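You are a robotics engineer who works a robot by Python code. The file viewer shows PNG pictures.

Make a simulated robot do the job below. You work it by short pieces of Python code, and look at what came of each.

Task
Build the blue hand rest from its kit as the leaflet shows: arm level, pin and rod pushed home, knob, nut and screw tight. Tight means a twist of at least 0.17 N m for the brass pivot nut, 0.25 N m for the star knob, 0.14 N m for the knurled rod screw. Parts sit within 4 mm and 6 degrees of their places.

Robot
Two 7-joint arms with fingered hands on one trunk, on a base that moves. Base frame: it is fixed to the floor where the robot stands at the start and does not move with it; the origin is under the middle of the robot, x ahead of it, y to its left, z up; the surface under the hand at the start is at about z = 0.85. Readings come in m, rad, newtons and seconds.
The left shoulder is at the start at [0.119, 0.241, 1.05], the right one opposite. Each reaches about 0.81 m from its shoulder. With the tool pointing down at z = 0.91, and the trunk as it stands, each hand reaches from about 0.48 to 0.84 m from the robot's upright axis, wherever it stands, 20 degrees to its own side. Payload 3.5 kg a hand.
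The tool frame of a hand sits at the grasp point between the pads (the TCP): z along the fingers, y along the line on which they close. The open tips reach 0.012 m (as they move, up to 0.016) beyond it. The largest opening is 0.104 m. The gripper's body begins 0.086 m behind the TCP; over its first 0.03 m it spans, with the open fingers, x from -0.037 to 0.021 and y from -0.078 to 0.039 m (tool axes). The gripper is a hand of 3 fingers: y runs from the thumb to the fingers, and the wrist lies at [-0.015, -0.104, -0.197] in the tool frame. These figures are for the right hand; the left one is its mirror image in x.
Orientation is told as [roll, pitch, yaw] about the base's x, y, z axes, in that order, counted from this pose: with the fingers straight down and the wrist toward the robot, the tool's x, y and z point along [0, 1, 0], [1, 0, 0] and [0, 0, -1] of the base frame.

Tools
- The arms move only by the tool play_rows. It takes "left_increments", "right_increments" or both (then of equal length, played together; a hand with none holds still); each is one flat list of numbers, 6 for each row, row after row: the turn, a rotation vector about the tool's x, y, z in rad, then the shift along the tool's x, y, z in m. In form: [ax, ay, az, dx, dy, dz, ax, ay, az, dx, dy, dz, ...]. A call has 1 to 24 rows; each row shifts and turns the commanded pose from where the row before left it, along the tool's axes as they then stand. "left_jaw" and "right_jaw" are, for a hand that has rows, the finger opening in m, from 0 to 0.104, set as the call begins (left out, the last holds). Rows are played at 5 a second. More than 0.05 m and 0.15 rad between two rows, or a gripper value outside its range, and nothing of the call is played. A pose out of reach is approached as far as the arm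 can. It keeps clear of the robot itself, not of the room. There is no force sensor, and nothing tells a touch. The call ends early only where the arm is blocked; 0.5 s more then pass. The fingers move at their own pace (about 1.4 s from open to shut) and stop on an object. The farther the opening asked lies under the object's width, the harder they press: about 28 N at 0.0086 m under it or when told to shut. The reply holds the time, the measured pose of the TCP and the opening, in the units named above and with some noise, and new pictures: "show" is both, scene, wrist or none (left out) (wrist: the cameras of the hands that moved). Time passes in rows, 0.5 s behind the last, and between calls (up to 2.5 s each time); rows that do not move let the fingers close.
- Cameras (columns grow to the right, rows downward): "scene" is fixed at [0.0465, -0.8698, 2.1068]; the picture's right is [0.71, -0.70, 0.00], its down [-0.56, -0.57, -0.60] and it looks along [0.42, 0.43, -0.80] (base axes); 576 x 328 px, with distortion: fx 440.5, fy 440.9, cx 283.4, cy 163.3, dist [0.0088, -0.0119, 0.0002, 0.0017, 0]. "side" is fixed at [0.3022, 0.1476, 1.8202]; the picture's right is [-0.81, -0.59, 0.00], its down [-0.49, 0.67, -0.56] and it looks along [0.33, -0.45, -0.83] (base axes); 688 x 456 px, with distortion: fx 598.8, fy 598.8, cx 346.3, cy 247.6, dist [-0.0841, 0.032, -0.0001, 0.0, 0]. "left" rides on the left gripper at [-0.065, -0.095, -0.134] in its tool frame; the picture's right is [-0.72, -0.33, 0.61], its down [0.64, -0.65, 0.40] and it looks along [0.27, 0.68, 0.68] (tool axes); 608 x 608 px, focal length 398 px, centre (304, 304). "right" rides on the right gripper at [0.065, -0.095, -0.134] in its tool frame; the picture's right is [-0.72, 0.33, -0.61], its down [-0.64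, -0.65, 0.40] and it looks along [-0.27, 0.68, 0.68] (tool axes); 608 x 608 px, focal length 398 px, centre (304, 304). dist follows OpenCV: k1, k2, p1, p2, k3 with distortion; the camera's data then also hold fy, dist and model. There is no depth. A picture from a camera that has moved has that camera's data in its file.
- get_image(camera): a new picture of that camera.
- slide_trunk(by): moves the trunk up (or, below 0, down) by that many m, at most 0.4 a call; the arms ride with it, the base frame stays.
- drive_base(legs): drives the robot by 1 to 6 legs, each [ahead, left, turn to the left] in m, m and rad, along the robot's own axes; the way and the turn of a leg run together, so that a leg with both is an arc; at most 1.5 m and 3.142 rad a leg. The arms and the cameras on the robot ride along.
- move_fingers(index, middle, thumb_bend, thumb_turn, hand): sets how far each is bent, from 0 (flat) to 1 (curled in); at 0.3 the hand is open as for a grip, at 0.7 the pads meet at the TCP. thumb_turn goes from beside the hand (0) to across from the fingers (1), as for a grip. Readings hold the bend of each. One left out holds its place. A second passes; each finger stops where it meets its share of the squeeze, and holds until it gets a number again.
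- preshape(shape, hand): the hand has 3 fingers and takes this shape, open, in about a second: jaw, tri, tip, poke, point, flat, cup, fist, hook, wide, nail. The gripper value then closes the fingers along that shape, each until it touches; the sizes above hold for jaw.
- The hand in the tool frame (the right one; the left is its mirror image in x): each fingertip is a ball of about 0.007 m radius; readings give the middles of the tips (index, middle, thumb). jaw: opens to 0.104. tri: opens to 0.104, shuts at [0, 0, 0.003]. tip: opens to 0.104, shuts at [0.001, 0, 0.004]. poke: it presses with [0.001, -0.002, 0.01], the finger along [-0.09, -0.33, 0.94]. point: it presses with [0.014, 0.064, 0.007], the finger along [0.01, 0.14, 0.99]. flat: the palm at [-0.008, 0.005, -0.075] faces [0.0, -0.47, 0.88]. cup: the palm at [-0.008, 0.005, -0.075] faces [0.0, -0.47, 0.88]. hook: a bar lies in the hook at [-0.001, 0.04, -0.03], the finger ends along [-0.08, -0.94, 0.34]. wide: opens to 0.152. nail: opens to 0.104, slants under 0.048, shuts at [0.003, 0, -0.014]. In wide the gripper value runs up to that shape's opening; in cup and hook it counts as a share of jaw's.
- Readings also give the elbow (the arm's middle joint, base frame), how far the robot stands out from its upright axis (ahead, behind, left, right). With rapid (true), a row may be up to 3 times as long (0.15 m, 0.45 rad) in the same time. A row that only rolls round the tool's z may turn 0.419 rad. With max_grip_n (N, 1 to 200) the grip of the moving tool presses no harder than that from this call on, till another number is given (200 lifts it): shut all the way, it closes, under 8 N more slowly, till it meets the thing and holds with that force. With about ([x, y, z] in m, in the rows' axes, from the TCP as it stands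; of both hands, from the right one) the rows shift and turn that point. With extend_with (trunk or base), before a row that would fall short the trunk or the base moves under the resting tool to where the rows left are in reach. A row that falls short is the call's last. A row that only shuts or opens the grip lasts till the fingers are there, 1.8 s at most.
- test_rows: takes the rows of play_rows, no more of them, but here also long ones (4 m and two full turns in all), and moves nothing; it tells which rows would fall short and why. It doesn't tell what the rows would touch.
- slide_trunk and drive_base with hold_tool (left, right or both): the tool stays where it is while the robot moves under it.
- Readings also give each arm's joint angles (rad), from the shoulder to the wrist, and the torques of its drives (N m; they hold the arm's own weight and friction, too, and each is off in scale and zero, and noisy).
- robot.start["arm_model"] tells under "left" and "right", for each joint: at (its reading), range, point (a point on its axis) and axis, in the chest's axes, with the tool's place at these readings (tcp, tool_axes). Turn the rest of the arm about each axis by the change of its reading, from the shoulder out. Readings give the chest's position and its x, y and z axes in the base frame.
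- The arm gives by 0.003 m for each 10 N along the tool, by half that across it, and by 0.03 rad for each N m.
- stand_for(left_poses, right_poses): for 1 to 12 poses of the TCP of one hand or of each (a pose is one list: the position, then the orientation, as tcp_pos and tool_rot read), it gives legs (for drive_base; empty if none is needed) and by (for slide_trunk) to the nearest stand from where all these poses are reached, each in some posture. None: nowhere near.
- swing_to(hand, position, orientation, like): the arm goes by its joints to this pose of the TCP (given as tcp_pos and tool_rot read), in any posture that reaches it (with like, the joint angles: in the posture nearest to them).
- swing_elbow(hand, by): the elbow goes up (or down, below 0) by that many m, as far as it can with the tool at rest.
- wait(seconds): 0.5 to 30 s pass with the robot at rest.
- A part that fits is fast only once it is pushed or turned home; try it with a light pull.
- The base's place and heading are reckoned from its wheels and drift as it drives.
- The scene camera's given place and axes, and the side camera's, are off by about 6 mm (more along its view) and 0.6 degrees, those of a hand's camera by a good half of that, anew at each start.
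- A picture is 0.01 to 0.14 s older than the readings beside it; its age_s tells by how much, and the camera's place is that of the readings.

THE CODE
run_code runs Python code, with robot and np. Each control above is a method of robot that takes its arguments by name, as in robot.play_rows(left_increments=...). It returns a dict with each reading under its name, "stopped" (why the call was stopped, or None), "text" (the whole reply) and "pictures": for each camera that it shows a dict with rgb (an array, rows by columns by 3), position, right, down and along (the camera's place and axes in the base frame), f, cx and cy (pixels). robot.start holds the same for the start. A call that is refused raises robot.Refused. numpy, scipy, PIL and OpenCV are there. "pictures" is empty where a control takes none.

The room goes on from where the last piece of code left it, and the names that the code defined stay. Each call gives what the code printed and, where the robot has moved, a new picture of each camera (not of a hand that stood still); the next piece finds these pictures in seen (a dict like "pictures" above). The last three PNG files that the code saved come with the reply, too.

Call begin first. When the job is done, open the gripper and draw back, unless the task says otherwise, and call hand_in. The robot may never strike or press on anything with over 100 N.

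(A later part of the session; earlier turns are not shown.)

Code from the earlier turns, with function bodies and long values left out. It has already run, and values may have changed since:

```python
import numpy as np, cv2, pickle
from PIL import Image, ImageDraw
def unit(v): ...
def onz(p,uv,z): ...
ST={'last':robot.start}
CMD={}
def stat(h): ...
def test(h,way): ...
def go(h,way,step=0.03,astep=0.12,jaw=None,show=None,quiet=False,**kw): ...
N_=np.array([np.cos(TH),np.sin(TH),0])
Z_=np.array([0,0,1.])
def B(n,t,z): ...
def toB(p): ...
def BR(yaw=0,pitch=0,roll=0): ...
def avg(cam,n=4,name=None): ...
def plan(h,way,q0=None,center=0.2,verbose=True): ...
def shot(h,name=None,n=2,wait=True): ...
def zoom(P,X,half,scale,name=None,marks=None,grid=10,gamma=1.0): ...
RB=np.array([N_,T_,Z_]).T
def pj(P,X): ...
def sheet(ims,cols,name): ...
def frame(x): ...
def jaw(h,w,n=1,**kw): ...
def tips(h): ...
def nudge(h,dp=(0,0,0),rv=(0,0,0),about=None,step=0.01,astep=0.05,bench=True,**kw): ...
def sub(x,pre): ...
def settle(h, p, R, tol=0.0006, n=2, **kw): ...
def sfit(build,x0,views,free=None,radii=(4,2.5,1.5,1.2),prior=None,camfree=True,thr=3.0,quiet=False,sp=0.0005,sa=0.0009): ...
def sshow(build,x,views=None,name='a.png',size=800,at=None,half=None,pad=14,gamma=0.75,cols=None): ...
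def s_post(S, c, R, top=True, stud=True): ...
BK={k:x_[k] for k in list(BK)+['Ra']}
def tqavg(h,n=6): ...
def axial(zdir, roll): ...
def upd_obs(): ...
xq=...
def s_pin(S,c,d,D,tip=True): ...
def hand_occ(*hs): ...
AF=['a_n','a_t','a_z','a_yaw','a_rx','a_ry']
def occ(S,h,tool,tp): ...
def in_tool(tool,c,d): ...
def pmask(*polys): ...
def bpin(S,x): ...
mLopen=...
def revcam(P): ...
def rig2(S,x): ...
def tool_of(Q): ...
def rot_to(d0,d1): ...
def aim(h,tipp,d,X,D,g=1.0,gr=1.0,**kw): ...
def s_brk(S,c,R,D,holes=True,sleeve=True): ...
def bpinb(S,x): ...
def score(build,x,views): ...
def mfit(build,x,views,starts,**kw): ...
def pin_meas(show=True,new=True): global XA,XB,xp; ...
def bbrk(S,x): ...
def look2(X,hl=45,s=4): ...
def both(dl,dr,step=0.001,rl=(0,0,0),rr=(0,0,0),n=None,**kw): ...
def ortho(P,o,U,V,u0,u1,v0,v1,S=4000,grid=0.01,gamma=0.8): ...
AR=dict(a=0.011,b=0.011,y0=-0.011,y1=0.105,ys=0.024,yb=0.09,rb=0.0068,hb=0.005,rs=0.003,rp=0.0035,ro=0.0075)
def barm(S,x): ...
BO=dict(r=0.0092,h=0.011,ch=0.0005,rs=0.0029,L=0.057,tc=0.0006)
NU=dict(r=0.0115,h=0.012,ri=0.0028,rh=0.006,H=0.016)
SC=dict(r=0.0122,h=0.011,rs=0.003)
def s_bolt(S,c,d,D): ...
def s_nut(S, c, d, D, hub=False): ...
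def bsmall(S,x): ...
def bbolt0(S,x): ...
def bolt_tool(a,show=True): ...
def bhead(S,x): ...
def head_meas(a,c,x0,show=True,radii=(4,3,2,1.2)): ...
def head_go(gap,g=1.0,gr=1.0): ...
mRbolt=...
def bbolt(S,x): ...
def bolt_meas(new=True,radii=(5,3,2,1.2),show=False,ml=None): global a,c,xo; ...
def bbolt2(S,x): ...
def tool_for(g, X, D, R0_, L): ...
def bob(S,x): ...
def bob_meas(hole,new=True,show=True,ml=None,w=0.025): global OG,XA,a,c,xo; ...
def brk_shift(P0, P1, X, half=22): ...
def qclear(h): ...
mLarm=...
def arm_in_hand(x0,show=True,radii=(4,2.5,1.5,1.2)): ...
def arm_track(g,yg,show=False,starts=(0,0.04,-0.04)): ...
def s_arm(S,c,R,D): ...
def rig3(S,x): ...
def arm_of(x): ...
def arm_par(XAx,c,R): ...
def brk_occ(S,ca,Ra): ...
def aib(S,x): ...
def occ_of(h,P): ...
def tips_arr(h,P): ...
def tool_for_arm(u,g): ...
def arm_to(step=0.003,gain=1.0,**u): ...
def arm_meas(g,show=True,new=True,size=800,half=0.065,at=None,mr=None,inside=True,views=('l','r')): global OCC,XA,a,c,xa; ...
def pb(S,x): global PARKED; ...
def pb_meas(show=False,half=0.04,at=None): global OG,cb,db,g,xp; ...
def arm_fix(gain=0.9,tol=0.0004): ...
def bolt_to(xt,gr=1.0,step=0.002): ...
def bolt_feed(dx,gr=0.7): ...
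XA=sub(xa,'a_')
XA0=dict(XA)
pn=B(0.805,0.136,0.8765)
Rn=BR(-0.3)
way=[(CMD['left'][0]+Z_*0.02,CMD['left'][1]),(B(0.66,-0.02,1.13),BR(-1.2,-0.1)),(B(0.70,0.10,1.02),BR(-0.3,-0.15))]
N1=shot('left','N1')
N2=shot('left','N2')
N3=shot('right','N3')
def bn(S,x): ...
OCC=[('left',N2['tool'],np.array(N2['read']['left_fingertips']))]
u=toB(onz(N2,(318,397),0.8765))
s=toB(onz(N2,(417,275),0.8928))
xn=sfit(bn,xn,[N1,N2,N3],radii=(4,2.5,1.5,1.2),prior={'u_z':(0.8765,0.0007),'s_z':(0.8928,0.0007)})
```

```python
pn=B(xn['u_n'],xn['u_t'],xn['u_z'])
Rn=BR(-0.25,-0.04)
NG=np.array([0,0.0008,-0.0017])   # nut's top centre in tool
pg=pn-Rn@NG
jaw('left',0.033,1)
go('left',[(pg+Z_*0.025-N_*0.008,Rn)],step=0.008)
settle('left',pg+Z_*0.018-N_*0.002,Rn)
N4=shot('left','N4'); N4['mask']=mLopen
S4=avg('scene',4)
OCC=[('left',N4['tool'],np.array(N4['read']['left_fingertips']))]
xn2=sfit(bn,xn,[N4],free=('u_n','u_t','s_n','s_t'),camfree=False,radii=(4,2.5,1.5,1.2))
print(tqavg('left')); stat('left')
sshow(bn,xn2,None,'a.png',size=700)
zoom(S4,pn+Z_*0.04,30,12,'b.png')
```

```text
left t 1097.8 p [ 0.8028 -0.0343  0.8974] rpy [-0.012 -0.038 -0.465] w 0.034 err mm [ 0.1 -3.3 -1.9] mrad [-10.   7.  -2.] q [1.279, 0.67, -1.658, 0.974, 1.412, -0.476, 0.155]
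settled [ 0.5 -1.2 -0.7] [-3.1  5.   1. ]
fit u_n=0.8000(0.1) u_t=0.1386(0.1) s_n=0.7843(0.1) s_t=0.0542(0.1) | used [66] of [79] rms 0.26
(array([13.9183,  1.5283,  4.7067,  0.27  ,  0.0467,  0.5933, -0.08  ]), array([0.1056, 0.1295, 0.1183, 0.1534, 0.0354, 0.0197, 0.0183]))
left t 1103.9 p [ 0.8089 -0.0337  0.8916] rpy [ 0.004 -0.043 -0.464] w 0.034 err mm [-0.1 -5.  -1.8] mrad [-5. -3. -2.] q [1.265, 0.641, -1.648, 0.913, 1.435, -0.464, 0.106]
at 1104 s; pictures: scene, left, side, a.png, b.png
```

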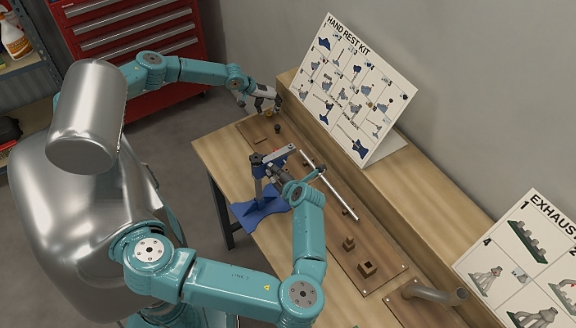

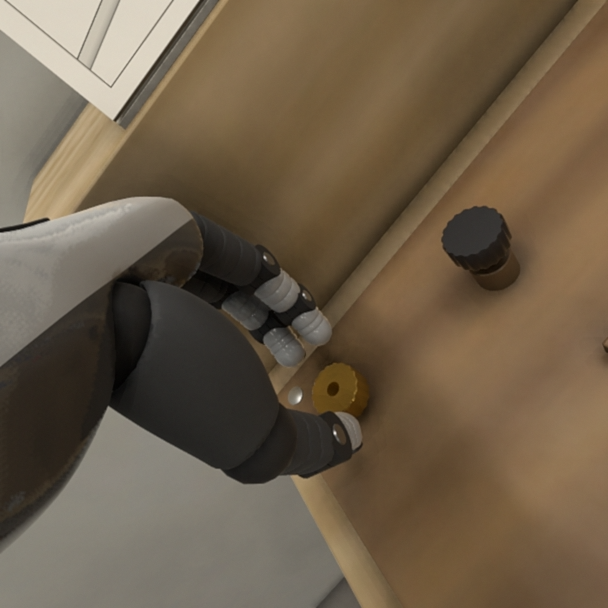

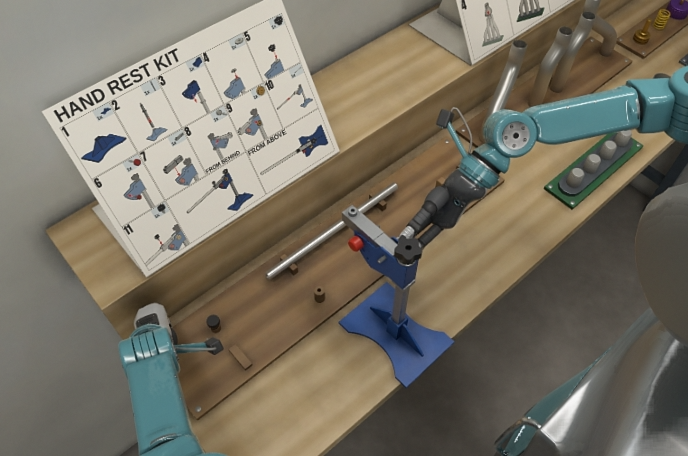

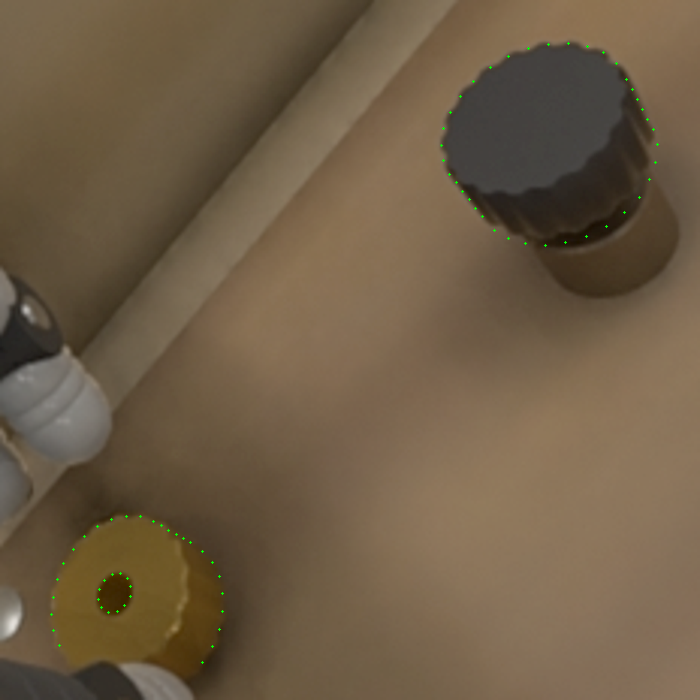

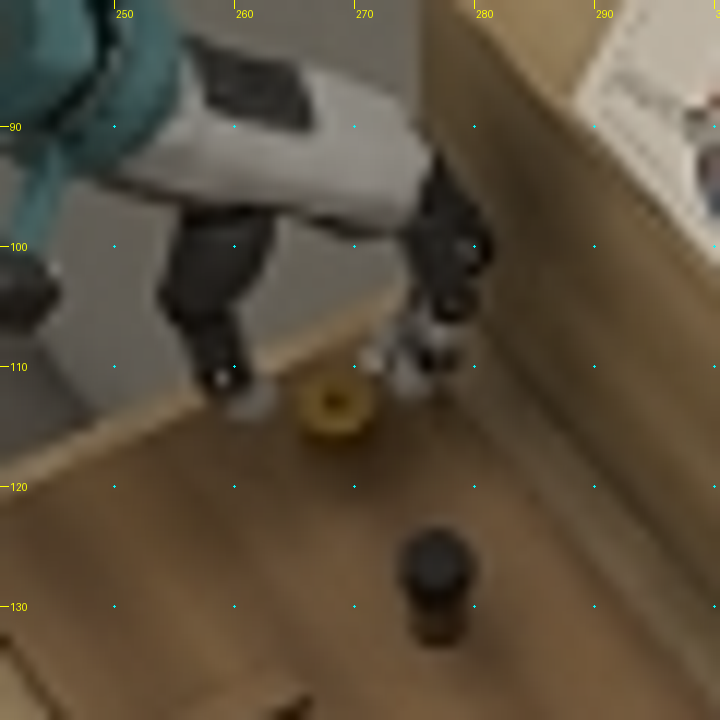

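```python
pn=B(xn2['u_n'],xn2['u_t'],xn2['u_z']); pg=pn-Rn@NG
P=shot('left',n=1)
nudge('left',pg+Z_*0.003-P['tool'][0],bench=False,step=0.003)
for i in range(3):
    P=shot('left',n=1); e=pg-P['tool'][0]; print('e',(RB.T@e*1000).round(1))
    if np.abs(e).max()<0.0007: break
    nudge('left',e*0.9,bench=False,step=0.002,quiet=True)
N5=shot('left','N5'); N5['mask']=mLopen
OCC=[('left',N5['tool'],np.array(N5['read']['left_fingertips']))]
xn3=sfit(bn,xn2,[N5],free=('u_n','u_t','s_n','s_t'),camfree=False,radii=(4,2.5,1.5,1.2))
print(in_tool(N5['tool'],B(xn3['u_n'],xn3['u_t'],xn3['u_z']),-Z_))
print(tqavg('left')); stat('left'); tips('left')
sshow(bn,xn3,None,'a.png',size=700,at=pn,half=0.035)
```

```text
left t 1105.9 p [ 0.8111 -0.0315  0.8772] rpy [ 0.004 -0.043 -0.464] w 0.034 err mm [ 0.3 -2.9 -1.9] mrad [-5. -3. -2.] q [1.23, 0.604, -1.62, 0.836, 1.485, -0.449, 0.021]
e [ 0.6 -1.9 -3.4]
e [-0.1 -0.6  0.2]
fit u_n=0.7997(0.1) u_t=0.1397(0.1) s_n=0.7844(0.1) s_t=0.0554(0.1) | used [53] of [88] rms 0.25
(array([ 0.0003,  0.0002, -0.0017]), array([-0.0038, -0.0433,  0.9991]))
(array([13.7717,  1.7467,  4.34  ,  0.1167,  0.065 ,  0.5933, -0.105 ]), array([0.0941, 0.1984, 0.124 , 0.1998, 0.0198, 0.017 , 0.031 ]))
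left t 1111.2 p [ 0.8109 -0.0336  0.8743] rpy [ 0.004 -0.043 -0.464] w 0.034 err mm [-0.1 -3.2 -1.7] mrad [-5. -3. -2.] q [1.222, 0.593, -1.616, 0.819, 1.491, -0.443, 0.01]
tri w 0.034 [[-0.0089, 0.0245, 0.0043], [0.0078, 0.0239, 0.0036], [0.0, -0.0247, 0.0032]] [0.57, 0.57, 0.57, 1.0]
at 1111 s; pictures: scene, left, side, a.png
```

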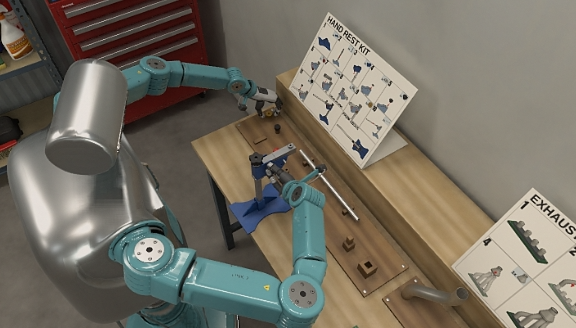

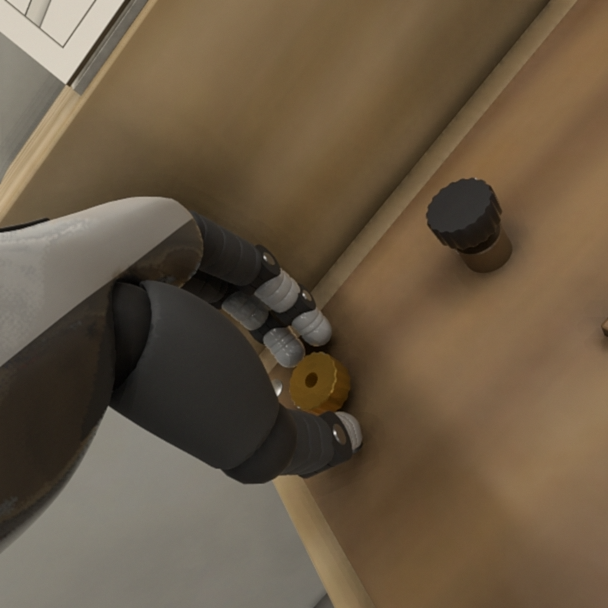

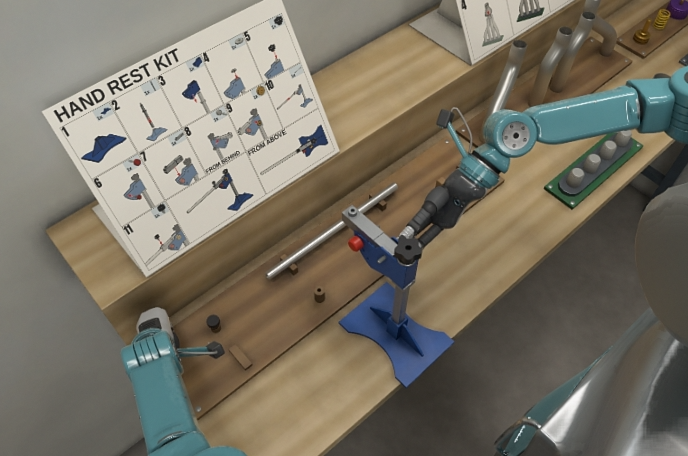

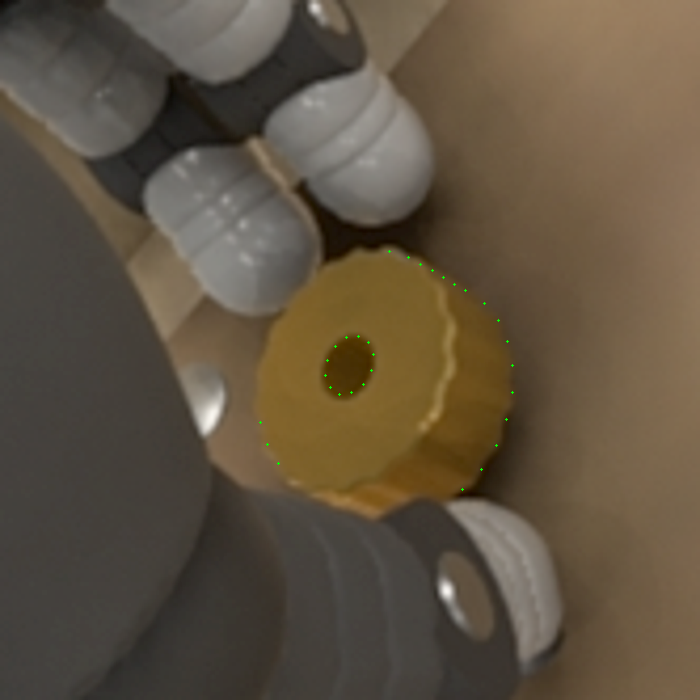

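```python
jaw('left',0.027,2)
jaw('left',0.0,4,max_grip_n=12)
tips('left')
nudge('left',(-0.002,0,0.012),step=0.003)
nudge('left',(-0.02,0,0.03),step=0.008)
N6=shot('left','N6'); N6['mask']=mLarm
OCC=[('left',N6['tool'],np.array(N6['read']['left_fingertips']))]
def bnut(S,x):
    for o in OCC: occ(S,*o)
    s_nut(S,*toolpose(x),NU)
def toolpose(x):
    p,R=TOOL; return p+R@np.array([x['gx'],x['gy'],x['gz']]), R@unit(np.array([x['dx'],x['dy'],1.0]))
TOOL=N6['tool']
xg=dict(gx=0,gy=0.0008,gz=-0.0017,dx=0,dy=-0.04)
xg=mfit(bnut,xg,[N6],[{},{'dx':0.08},{'dx':-0.08},{'dy':0.08},{'dy':-0.08}],camfree=False,radii=(4,2.5,1.5,1.2),prior={'gz':(-0.0017,0.001),'gx':(0,0.001),'gy':(0.0008,0.001)})
tips('left')
sshow(bnut,xg,None,'a.png',size=700,at=N6['tool'][0],half=0.035)
```

```text
tri w 0.016 [[-0.0078, 0.0139, 0.0036], [0.0096, 0.0163, 0.0044], [-0.0006, -0.0168, 0.0031]] [0.64, 0.63, 0.63, 1.0]
left t 1115.3 p [ 0.8092 -0.0325  0.8878] rpy [ 0.004 -0.043 -0.464] w 0.016 err mm [ 0.2 -2.5 -0.2] mrad [-5. -3. -2.] q [1.251, 0.634, -1.632, 0.895, 1.438, -0.463, 0.087]
left t 1116.7 p [ 0.7911 -0.0277  0.9154] rpy [ 0.    -0.032 -0.462] w 0.016 err mm [ 1.6 -2.  -2.6] mrad [-3.  8. -0.] q [1.34, 0.756, -1.707, 1.134, 1.302, -0.508, 0.309]
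score 0.85 gx=0.0017 gy=0.0012 gz=-0.0023 dx=-0.0083 dy=0.0251
tri w 0.016 [[-0.0099, 0.0134, 0.0041], [0.0096, 0.0163, 0.0044], [-0.0006, -0.017, 0.0033]] [0.64, 0.63, 0.63, 1.0]
at 1117 s; pictures: scene, left, side, a.png
```

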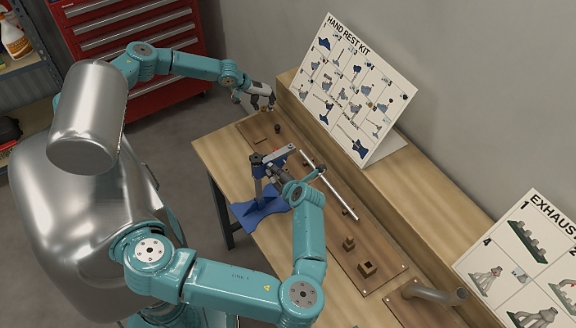

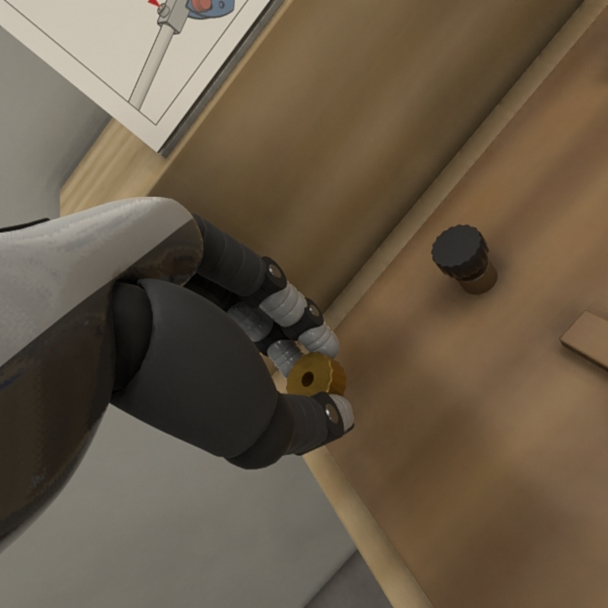

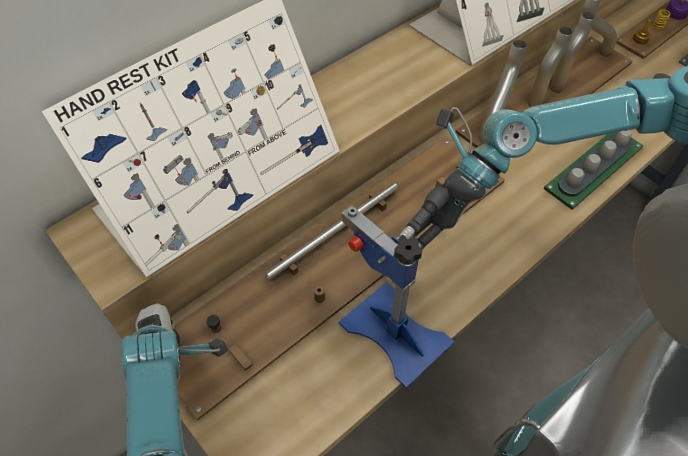

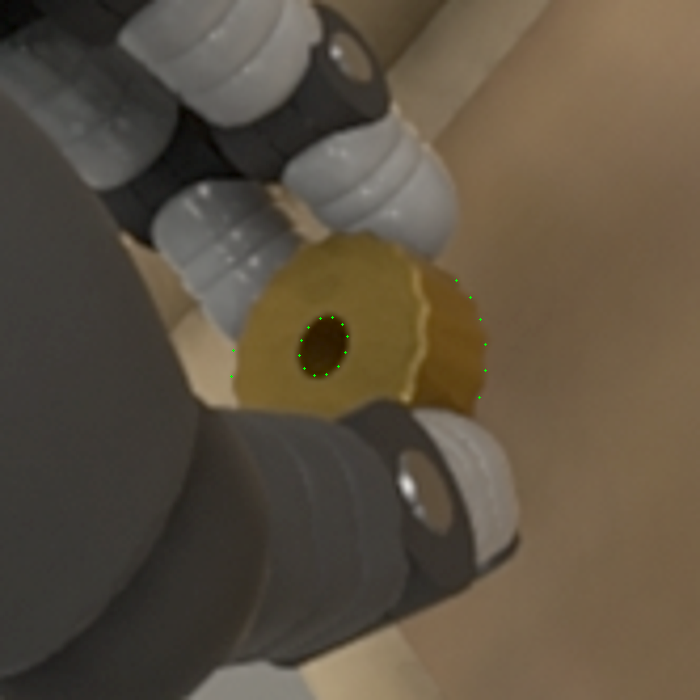

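```python
ca,Ra=frame(XA)
PV=ca+Ra@np.array([0,BK['yp'],BK['zp']]); AXL=Ra[:,0]   # left tool z direction (toward the plate)
print(toB(PV),RB.T@AXL)
pre=PV-AXL*0.09
w0=[(B(0.72,0.11,1.0),BR(-0.3,-0.1)),(B(0.64,0.02,1.08),BR(-0.9,-0.6)),(pre,axial(AXL,1.5))]
plan('left',w0)
pt=PV-AXL*0.035
print('down'); plan('left',w0+[(pt,axial(AXL,r)) for r in (1.5,1.0,0.5,0,-0.4,-0.8,-1.2)]);
print('up'); plan('left',w0+[(pt,axial(AXL,r)) for r in (1.5,1.9,2.3,2.7,3.1)]);
print([np.round(j['range'],2) for j in robot.start['arm_model']['left']['joints']] if 'joints' in robot.start['arm_model']['left'] else robot.start['arm_model']['left'].keys())
```

```text
[ 0.5966 -0.1812  1.0803] [ 0.0022 -1.     -0.0006]
 plan [0.72 0.11 1.  ] clear 0.081 palm-shelf margin 0.82 err 0.0000 [ 1.13  0.99 -1.23  1.69  0.96 -0.83  0.5 ]
 plan [0.64 0.02 1.08] clear 0.164 palm-shelf margin 0.52 err 0.0000 [ 0.78  1.2  -0.93  2.    1.81 -0.34 -0.6 ]
 plan [ 0.596 -0.091  1.08 ] clear 0.109 palm-brk margin 0.48 err 0.0000 [ 0.84  0.87 -0.89  1.88  1.76 -1.04  2.21]
down
 plan [0.72 0.11 1.  ] clear 0.081 palm-shelf margin 0.82 err 0.0000 [ 1.13  0.99 -1.23  1.69  0.96 -0.83  0.5 ]
 plan [0.64 0.02 1.08] clear 0.164 palm-shelf margin 0.52 err 0.0000 [ 0.78  1.2  -0.93  2.    1.81 -0.34 -0.6 ]
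 plan [ 0.596 -0.091  1.08 ] clear 0.109 palm-brk margin 0.48 err 0.0000 [ 0.84  0.87 -0.89  1.88  1.76 -1.04  2.21]
 plan [ 0.597 -0.146  1.08 ] clear 0.057 palm-brk margin 0.63 err 0.0000 [ 0.9   0.74 -0.97  1.88  1.63 -1.    2.36]
 plan [ 0.597 -0.146  1.08 ] clear 0.053 palm-brk margin 0.47 err 0.0000 [ 0.58  0.68 -0.71  2.04  1.2  -0.9   2.11]
 plan [ 0.597 -0.146  1.08 ] clear 0.049 palm-brk margin 0.43 err 0.0000 [ 0.29  0.54 -0.51  2.07  1.02 -0.71  1.6 ]
 plan [ 0.597 -0.146  1.08 ] clear 0.047 palm-brk margin 0.46 err 0.0000 [ 0.37  0.69 -0.78  1.97  1.41 -0.11  0.86]
 plan [ 0.597 -0.146  1.08 ] clear 0.047 palm-brk margin 0.62 err 0.0000 [ 0.69  0.78 -1.26  1.8   0.94  0.47  1.15]
 plan [ 0.597 -0.146  1.08 ] clear 0.048 palm-brk margin 0.82 err 0.0000 [ 0.68  0.68 -1.24  1.59  0.6   0.76  1.14]
 plan [ 0.597 -0.146  1.08 ] clear 0.048 fore-bench margin 0.96 err 0.0000 [ 0.69  0.56 -1.16  1.36  0.31  1.05  1.07]
up
 plan [0.72 0.11 1.  ] clear 0.081 palm-shelf margin 0.82 err 0.0000 [ 1.13  0.99 -1.23  1.69  0.96 -0.83  0.5 ]
 plan [0.64 0.02 1.08] clear 0.164 palm-shelf margin 0.52 err 0.0000 [ 0.78  1.2  -0.93  2.    1.81 -0.34 -0.6 ]
 plan [ 0.596 -0.091  1.08 ] clear 0.109 palm-brk margin 0.48 err 0.0000 [ 0.84  0.87 -0.89  1.88  1.76 -1.04  2.21]
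 plan [ 0.597 -0.146  1.08 ] clear 0.057 palm-brk margin 0.63 err 0.0000 [ 0.9   0.74 -0.97  1.88  1.63 -1.    2.36]
 plan [ 0.597 -0.146  1.08 ] clear 0.058 palm-brk margin 0.54 err 0.0000 [ 1.04  0.69 -1.09  1.68  1.95 -1.14  2.46]
 plan [ 0.597 -0.146  1.08 ] clear 0.057 palm-brk margin 0.43 err 0.0000 [ 1.12  0.62 -1.18  1.46  2.23 -1.32  2.57]
 plan [ 0.597 -0.146  1.08 ] clear 0.054 palm-brk margin 0.26 err 0.0000 [ 1.12  0.51 -1.18  1.23  2.43 -1.51  2.74]
 plan [ 0.597 -0.146  1.08 ] clear 0.050 palm-brk margin 0.03 err 0.0000 [ 1.08  0.41 -1.16  1.01  2.59 -1.68  2.97]
dict_keys(['at', 'range', 'point', 'axis', 'slides', 'tcp', 'tool_axes'])
at 1117 s; pictures: none, as the robot has not moved
```

```python
w1=w0+[(PV-AXL*0.065,axial(AXL,1.8))]
print(test('left',w1))
go('left',w1[:2],step=0.02,astep=0.1)
go('left',w1[2:],step=0.015,astep=0.1)
a=shot('left','al'); c=shot('right','ar',wait=False)
tips('left'); tips('right')
sheet([Image.fromarray(a['rgb'].astype(np.uint8)),Image.fromarray(c['rgb'].astype(np.uint8))],2,'a.png')
```

```text
every row is in reach
left fingertips at the last pose, as now bent (base frame): [[0.564, -0.247, 1.064], [0.546, -0.243, 1.067], [0.563, -0.245, 1.097]]
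left t 1120.5 p [ 0.6308 -0.1162  1.0782] rpy [-0.005 -0.601 -1.115] w 0.016 err mm [ 1.  -0.5 -1.8] mrad [-3.  3. -5.] q [1.159, 1.244, -1.388, 1.979, 2.136, -0.204, -0.85]
left t 1127.8 p [ 0.5591 -0.2401  1.0816] rpy [1.595 1.346 2.955] w 0.017 err mm [ 0.7 -0.4  1.3] mrad [-7. -3.  1.] q [1.62, 0.82, -1.909, 1.733, 2.522, -0.754, 2.005]
tri w 0.017 [[-0.0099, 0.0134, 0.0041], [0.0083, 0.0158, 0.0026], [0.0, -0.0164, 0.0035]] [0.65, 0.63, 0.63, 1.0]
tri w 0.009 [[0.0091, 0.0105, 0.0027], [-0.0077, 0.0109, 0.0041], [-0.0002, -0.0121, 0.0026]] [0.67, 0.66, 0.66, 1.0]
at 1128 s; pictures: scene, left, side, a.png
```

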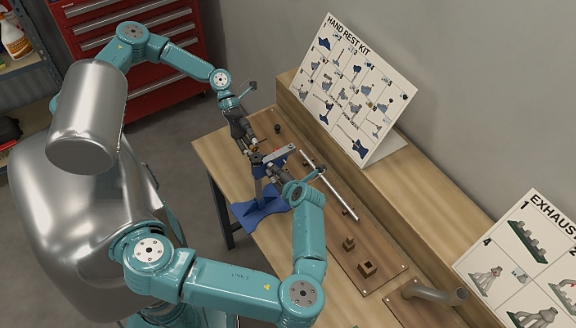

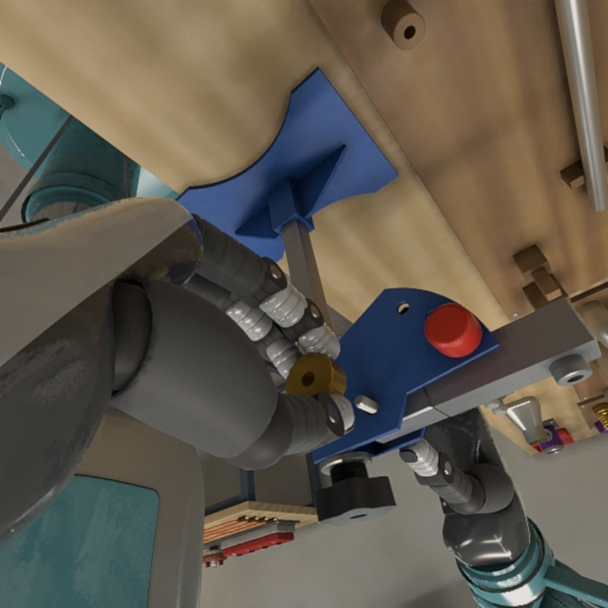

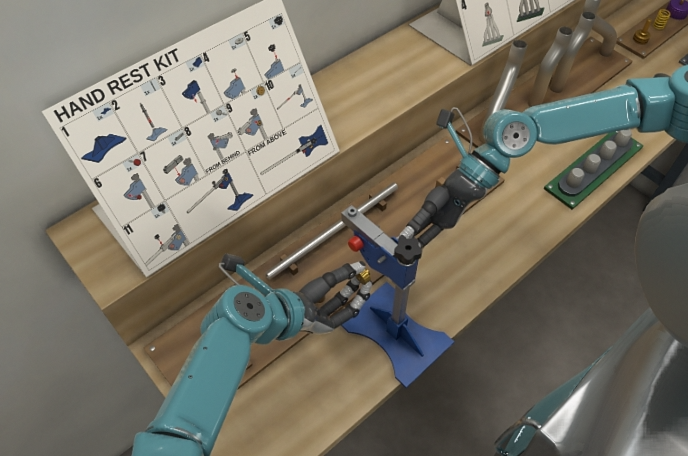

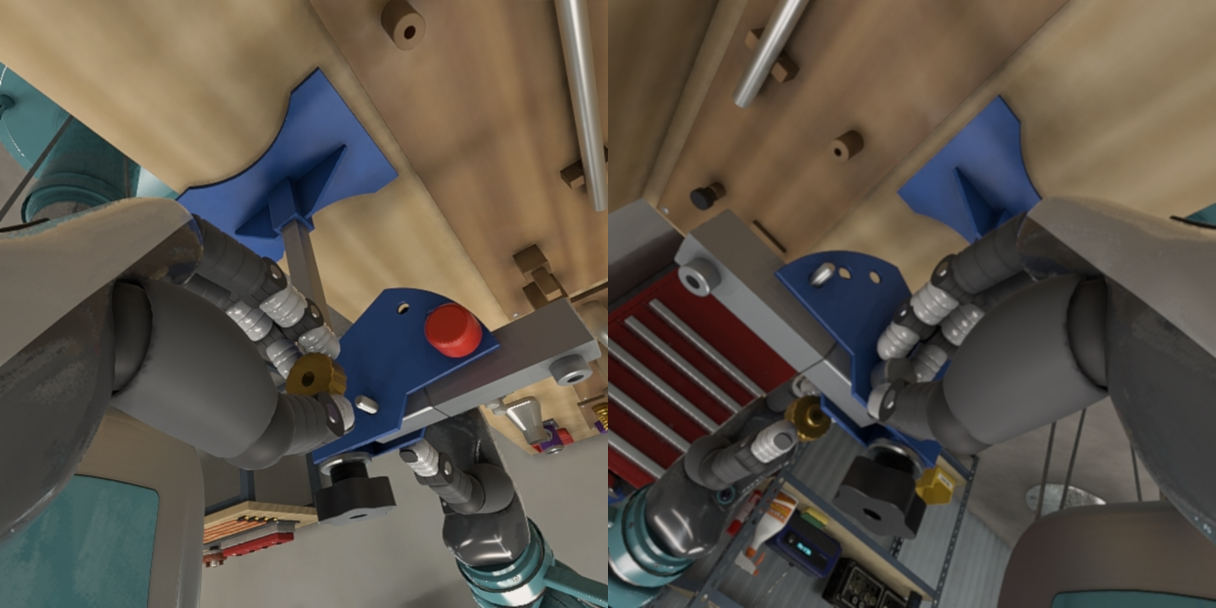

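```python
def nut_of(x):
    ca,Ra=frame(sub(x,'a_'))
    return ca+Ra@np.array([x['nx'],BK['yp']+x['ny'],BK['zp']+x['nz']]), Ra@unit(np.array([1,x['my'],x['mz']]))
def nut_par(XAx,cc,dd):
    ca,Ra=frame(XAx); u=Ra.T@(cc-ca); d=Ra.T@dd
    return dict(nx=u[0],ny=u[1]-BK['yp'],nz=u[2]-BK['zp'],my=d[1]/d[0],mz=d[2]/d[0])
U0=dict(ux=-0.0001,uy=-0.0004,uz=-0.0002,wx=-0.005,wy=0.0,wz=0.0)
def nob(S,x):
    for o in OCC: occ(S,*o)
    ca,Ra=frame(sub(x,'a_'))
    s_brk(S,ca,Ra,BK); s_post(S,ca-Ra[:,2]*0.0015,Ra,top=False,stud=False)
    brk_occ(S,ca,Ra)
    s_arm(S,*arm_of(dict(x,**U0)),AR)
    s_bolt(S,ca+Ra@np.array([BK['w']+BO['h']+x['bx'],BK['yp']+x['by'],BK['zp']+x['bz']]),-Ra[:,0],BO)
    D=dict(NU); D['rh']=x.get('rh',NU['rh']); D['H']=x.get('H',NU['H'])
    s_nut(S,*nut_of(x),D,hub=True)
NF=['nx','ny','nz','my','mz']
NGd=(np.array([0.0012,0.0012,-0.002]),np.array([0,0,1.0])); XBO=dict(bx=0.0,by=0,bz=0)
def nut_meas(new=True,show=True,half=0.035,extra=(),starts=None):
    global a,c,OCC,XA,xq,NGd
    if new:
        a=shot('left','al',n=2); c=shot('right','ar',n=2,wait=False)
    a['mask']=mLarm; c['mask']=mRbolt
    OCC=[('left',a['tool'],np.array(a['read']['left_fingertips'])),('right',c['tool'],np.array(c['read']['right_fingertips']))]
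    x={'a_'+k:v for k,v in XA.items()}; x.update(XBO); x.update(rh=NU['rh'],H=NU['H'])
    x.update(nut_par(XA,a['tool'][0]+a['tool'][1]@NGd[0],a['tool'][1]@NGd[1]))
    pr={'a_z':0.0007,'a_n':0.0015,'a_t':0.002,'a_rx':0.006,'a_ry':0.008,'a_yaw':0.015}
    pr={k:(XA0[k[2:]],v) for k,v in pr.items()}
    pr.update(bx=(XBO['bx'],0.0005),by=(0,0.0002),bz=(0,0.0002),my=(x['my'],0.03),mz=(x['mz'],0.03),nx=(x['nx'],0.001),ny=(x['ny'],0.001),nz=(x['nz'],0.001))
    xq=mfit(nob,x,[a,c],starts or [{},{'nx':0.001},{'nx':-0.001}],free=AF+NF+['bx','by','bz']+list(extra),radii=(4,2.5,1.5,1.2),prior=pr,sp=0.0007,sa=0.0015)
    XA=sub(xq,'a_'); cn,dn=nut_of(xq); NGd=in_tool(a['tool'],cn,dn)
    for k in XBO: XBO[k]=xq[k]
    H=xq.get('H',NU['H'])
    print('hub end mm',np.round([1000*(xq['nx']+H),1000*(xq['ny']+H*xq['my']),1000*(xq['nz']+H*xq['mz'])],1),'tilt',np.round([xq['my'],xq['mz']],3),'bolt tip x %.1f'%(1000*(BK['w']+BO['h']+xq['bx']-BO['L'])),'in tool',(NGd[0]*1000).round(1),NGd[1].round(3))
    if show: sshow(nob,xq,None,'a.png',size=800,at=cn+dn*0.018,half=half)
nut_meas(new=False,extra=('rh','H'))
```

```text
score 0.62 a_n=0.5668 a_t=-0.1818 a_z=1.0950 a_yaw=-1.5683 a_rx=-0.0076 a_ry=-0.0001 nx=-0.0669 ny=-0.0007 nz=-0.0002 my=-0.0352 mz=0.0129 bx=0.0005 by=0.0006 bz=0.0001 rh=0.0062 H=0.0164
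hub end mm [-50.5  -1.3   0. ] tilt [-0.035  0.013] bolt tip x -28.1 in tool [ 1.1  1.6 -2.4] [ 0.035 -0.     0.999]
at 1128 s; pictures: a.png
```

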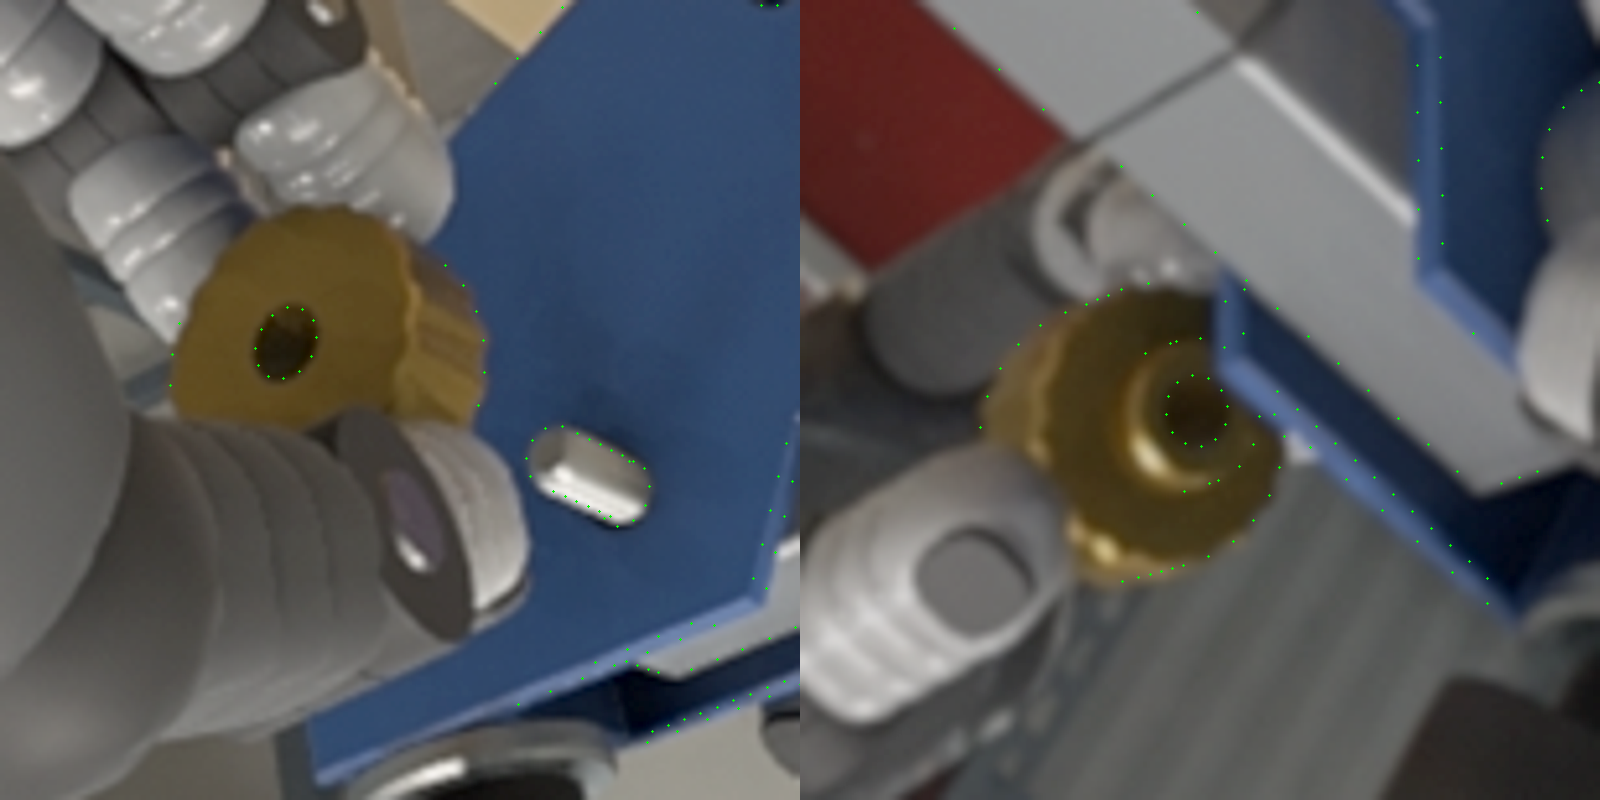

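```python
NU['rh']=0.0062; NU['H']=0.0164
def nut_to(xh,gr=1.0,step=0.003,off=(0.0003,0.0)):
    ca,Ra=frame(XA); cn,dn=nut_of(xq)
    aim('left',cn+dn*NU['H'],dn,ca+Ra@np.array([xh,BK['yp']+off[0],BK['zp']+off[1]]),Ra[:,0],gr=gr,step=step,quiet=True)
cn,dn=nut_of(xq)
nudge('left',rv=-dn*0.25,about=cn,bench=False,quiet=True)
nut_meas(show=False)
nut_to(-0.038)
nut_meas(show=False)
nut_to(-0.032,gr=0.7,step=0.002)
nut_meas(); stat('left'); tips('left')
```

```text
score 0.68 a_n=0.5663 a_t=-0.1821 a_z=1.0950 a_yaw=-1.5677 a_rx=-0.0067 a_ry=0.0052 nx=-0.0664 ny=-0.0002 nz=0.0000 my=0.0025 mz=0.0095 bx=0.0005 by=0.0006 bz=0.0001
hub end mm [-50.   -0.1   0.2] tilt [0.002 0.009] bolt tip x -28.1 in tool [ 1.1  1.6 -1.8] [-0.002 -0.012  1.   ]
score 0.64 a_n=0.5664 a_t=-0.1822 a_z=1.0951 a_yaw=-1.5692 a_rx=-0.0056 a_ry=0.0049 nx=-0.0553 ny=0.0010 nz=-0.0006 my=0.0018 mz=-0.0105 bx=-0.0002 by=0.0004 bz=-0.0002
hub end mm [-38.9   1.   -0.8] tilt [ 0.002 -0.01 ] bolt tip x -28.7 in tool [ 0.6  2.  -2.1] [-0.007  0.003  1.   ]
score 0.66 a_n=0.5667 a_t=-0.1824 a_z=1.0948 a_yaw=-1.5653 a_rx=-0.0076 a_ry=0.0034 nx=-0.0491 ny=0.0002 nz=0.0006 my=0.0122 mz=-0.0382 bx=-0.0004 by=0.0004 bz=-0.0003
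hub end mm [-32.7   0.4  -0. ] tilt [ 0.012 -0.038] bolt tip x -28.9 in tool [ 1.7  0.9 -2.3] [-0.04   0.016  0.999]
left t 1133.4 p [ 0.5559 -0.2581  1.0803] rpy [1.551 1.091 2.901] w 0.0163 err mm [ 1.5  0.  -0.3] mrad [-2.  1. -4.] q [1.499, 0.723, -1.742, 1.578, 2.515, -0.983, 2.213]
tri w 0.0163 [[-0.0079, 0.0145, 0.004], [0.008, 0.0173, 0.0035], [-0.0001, -0.0159, 0.0028]] [0.65, 0.63, 0.64, 1.0]
at 1133 s; pictures: scene, left, side, a.png
```

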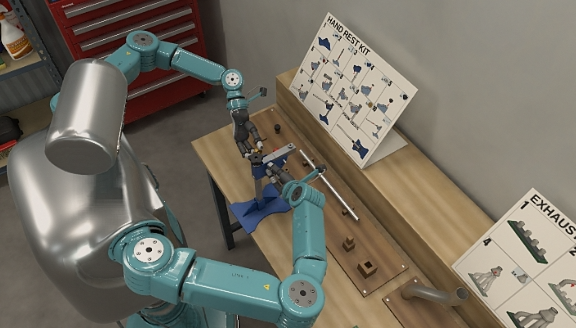

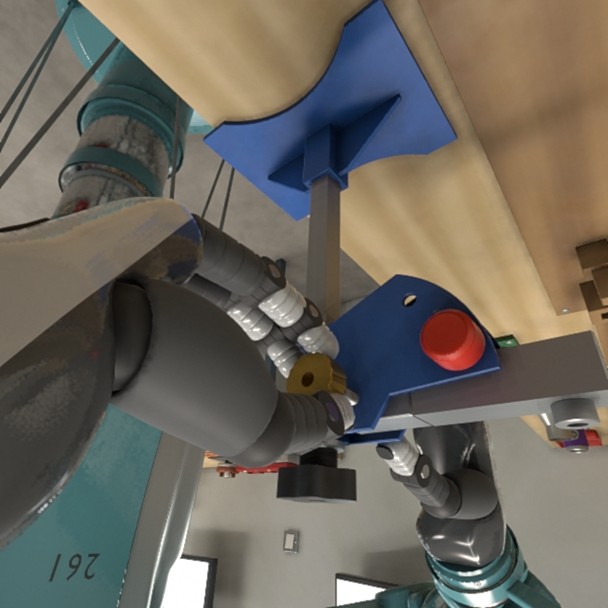

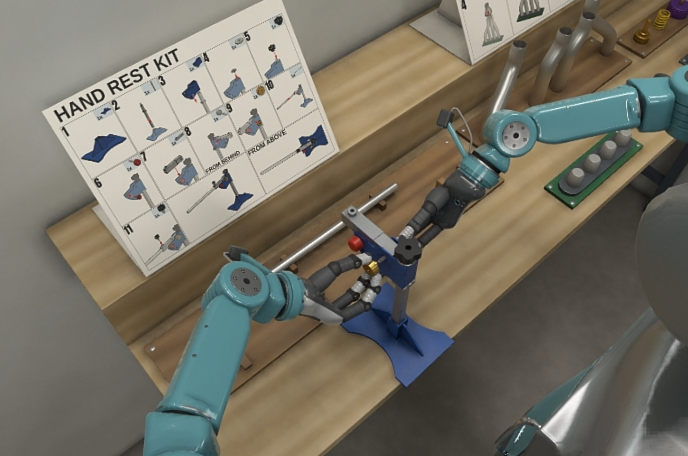

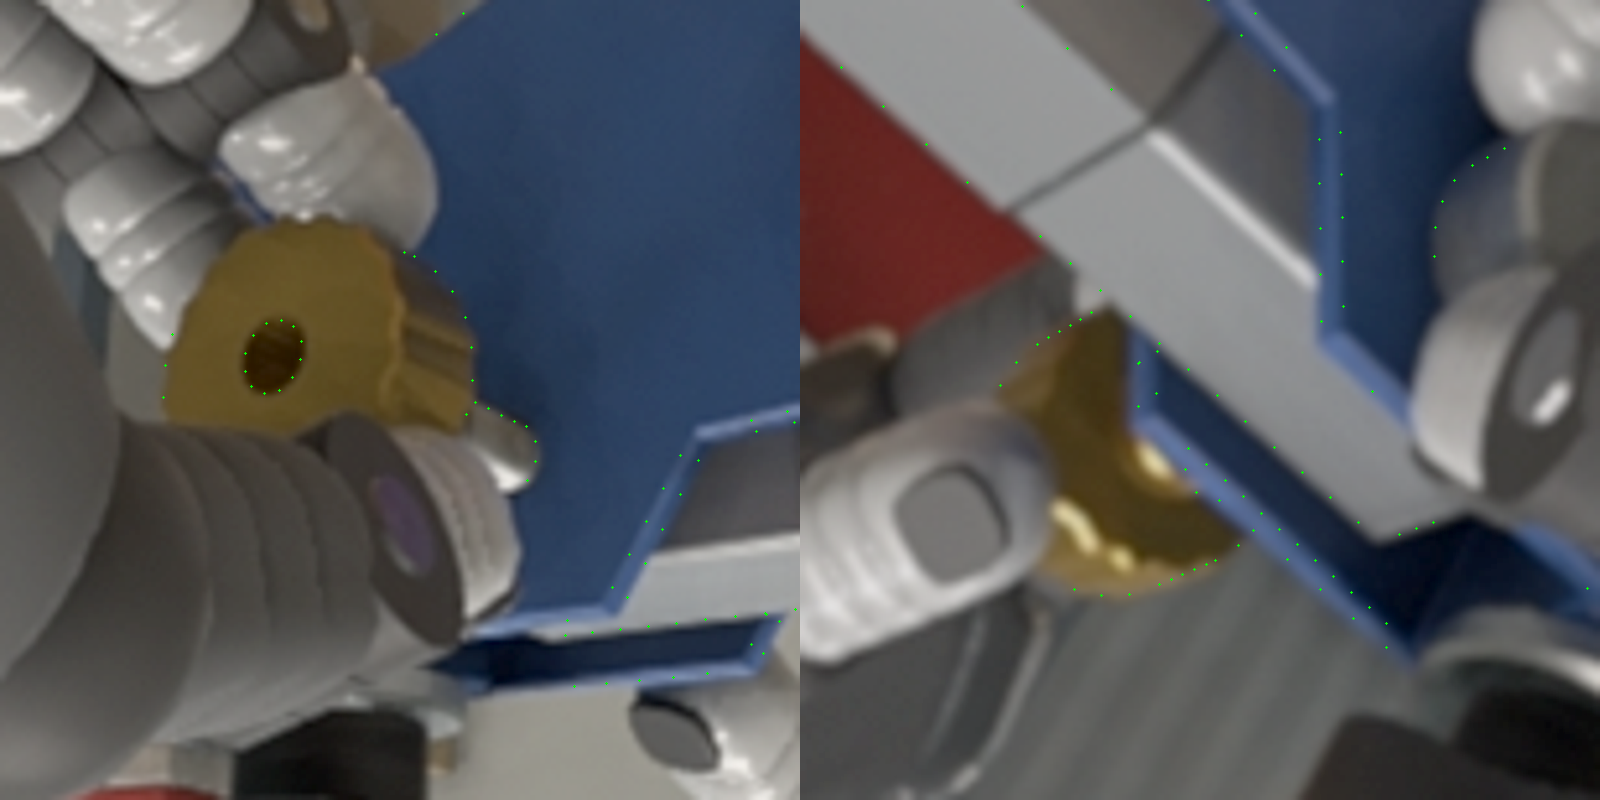

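```python
nut_to(-0.0285,gr=0.5,step=0.001,off=(0.0004,-0.0002))
nut_meas(show=False)
ca,Ra=frame(XA)
nudge('left',Ra[:,0]*0.002,bench=False,step=0.001,quiet=True)
nut_meas(show=False)
nudge('left',Ra[:,0]*0.002,bench=False,step=0.001,quiet=True)
nut_meas(); stat('left'); stat('right'); tips('left')
```

```text
score 0.65 a_n=0.5666 a_t=-0.1827 a_z=1.0948 a_yaw=-1.5665 a_rx=-0.0060 a_ry=0.0065 nx=-0.0446 ny=-0.0002 nz=0.0001 my=0.0067 mz=-0.0378 bx=-0.0006 by=0.0003 bz=-0.0002
hub end mm [-28.2  -0.1  -0.5] tilt [ 0.007 -0.038] bolt tip x -29.1 in tool [ 1.9  1.2 -2.1] [-0.042  0.039  0.998]
score 0.67 a_n=0.5666 a_t=-0.1822 a_z=1.0951 a_yaw=-1.5666 a_rx=-0.0071 a_ry=0.0038 nx=-0.0410 ny=-0.0003 nz=-0.0002 my=-0.0156 mz=-0.0525 bx=-0.0006 by=0.0003 bz=-0.0002
hub end mm [-24.6  -0.6  -1.1] tilt [-0.016 -0.053] bolt tip x -29.2 in tool [ 1.4  1.6 -1.5] [-0.029  0.059  0.998]
score 0.66 a_n=0.5667 a_t=-0.1820 a_z=1.0948 a_yaw=-1.5669 a_rx=-0.0067 a_ry=0.0028 nx=-0.0387 ny=-0.0019 nz=-0.0012 my=-0.0263 mz=-0.0435 bx=-0.0010 by=0.0002 bz=-0.0000
hub end mm [-22.3  -2.3  -1.9] tilt [-0.026 -0.044] bolt tip x -29.5 in tool [ 2.3  2.3 -0.1] [-0.014  0.055  0.998]
left t 1137.4 p [ 0.5534 -0.266   1.0797] rpy [1.59  1.089 2.937] w 0.0166 err mm [ 0.6  0.2 -0.4] mrad [0. 3. 3.] q [1.482, 0.707, -1.73, 1.571, 2.52, -0.97, 2.206]
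right t 1137.4 p [ 0.5387 -0.3322  1.0825] rpy [ 1.279  1.499 -0.468] w 0.0092 err mm [-1.1 -0.6  1. ] mrad [-1. -4.  1.] q [1.386, 0.859, -1.595, 1.833, 2.056, -0.714, 2.112]
tri w 0.0166 [[-0.0089, 0.0146, 0.0041], [0.0091, 0.0165, 0.0032], [-0.001, -0.0157, 0.004]] [0.64, 0.63, 0.63, 1.0]
at 1137 s; pictures: scene, left, side, a.png
```

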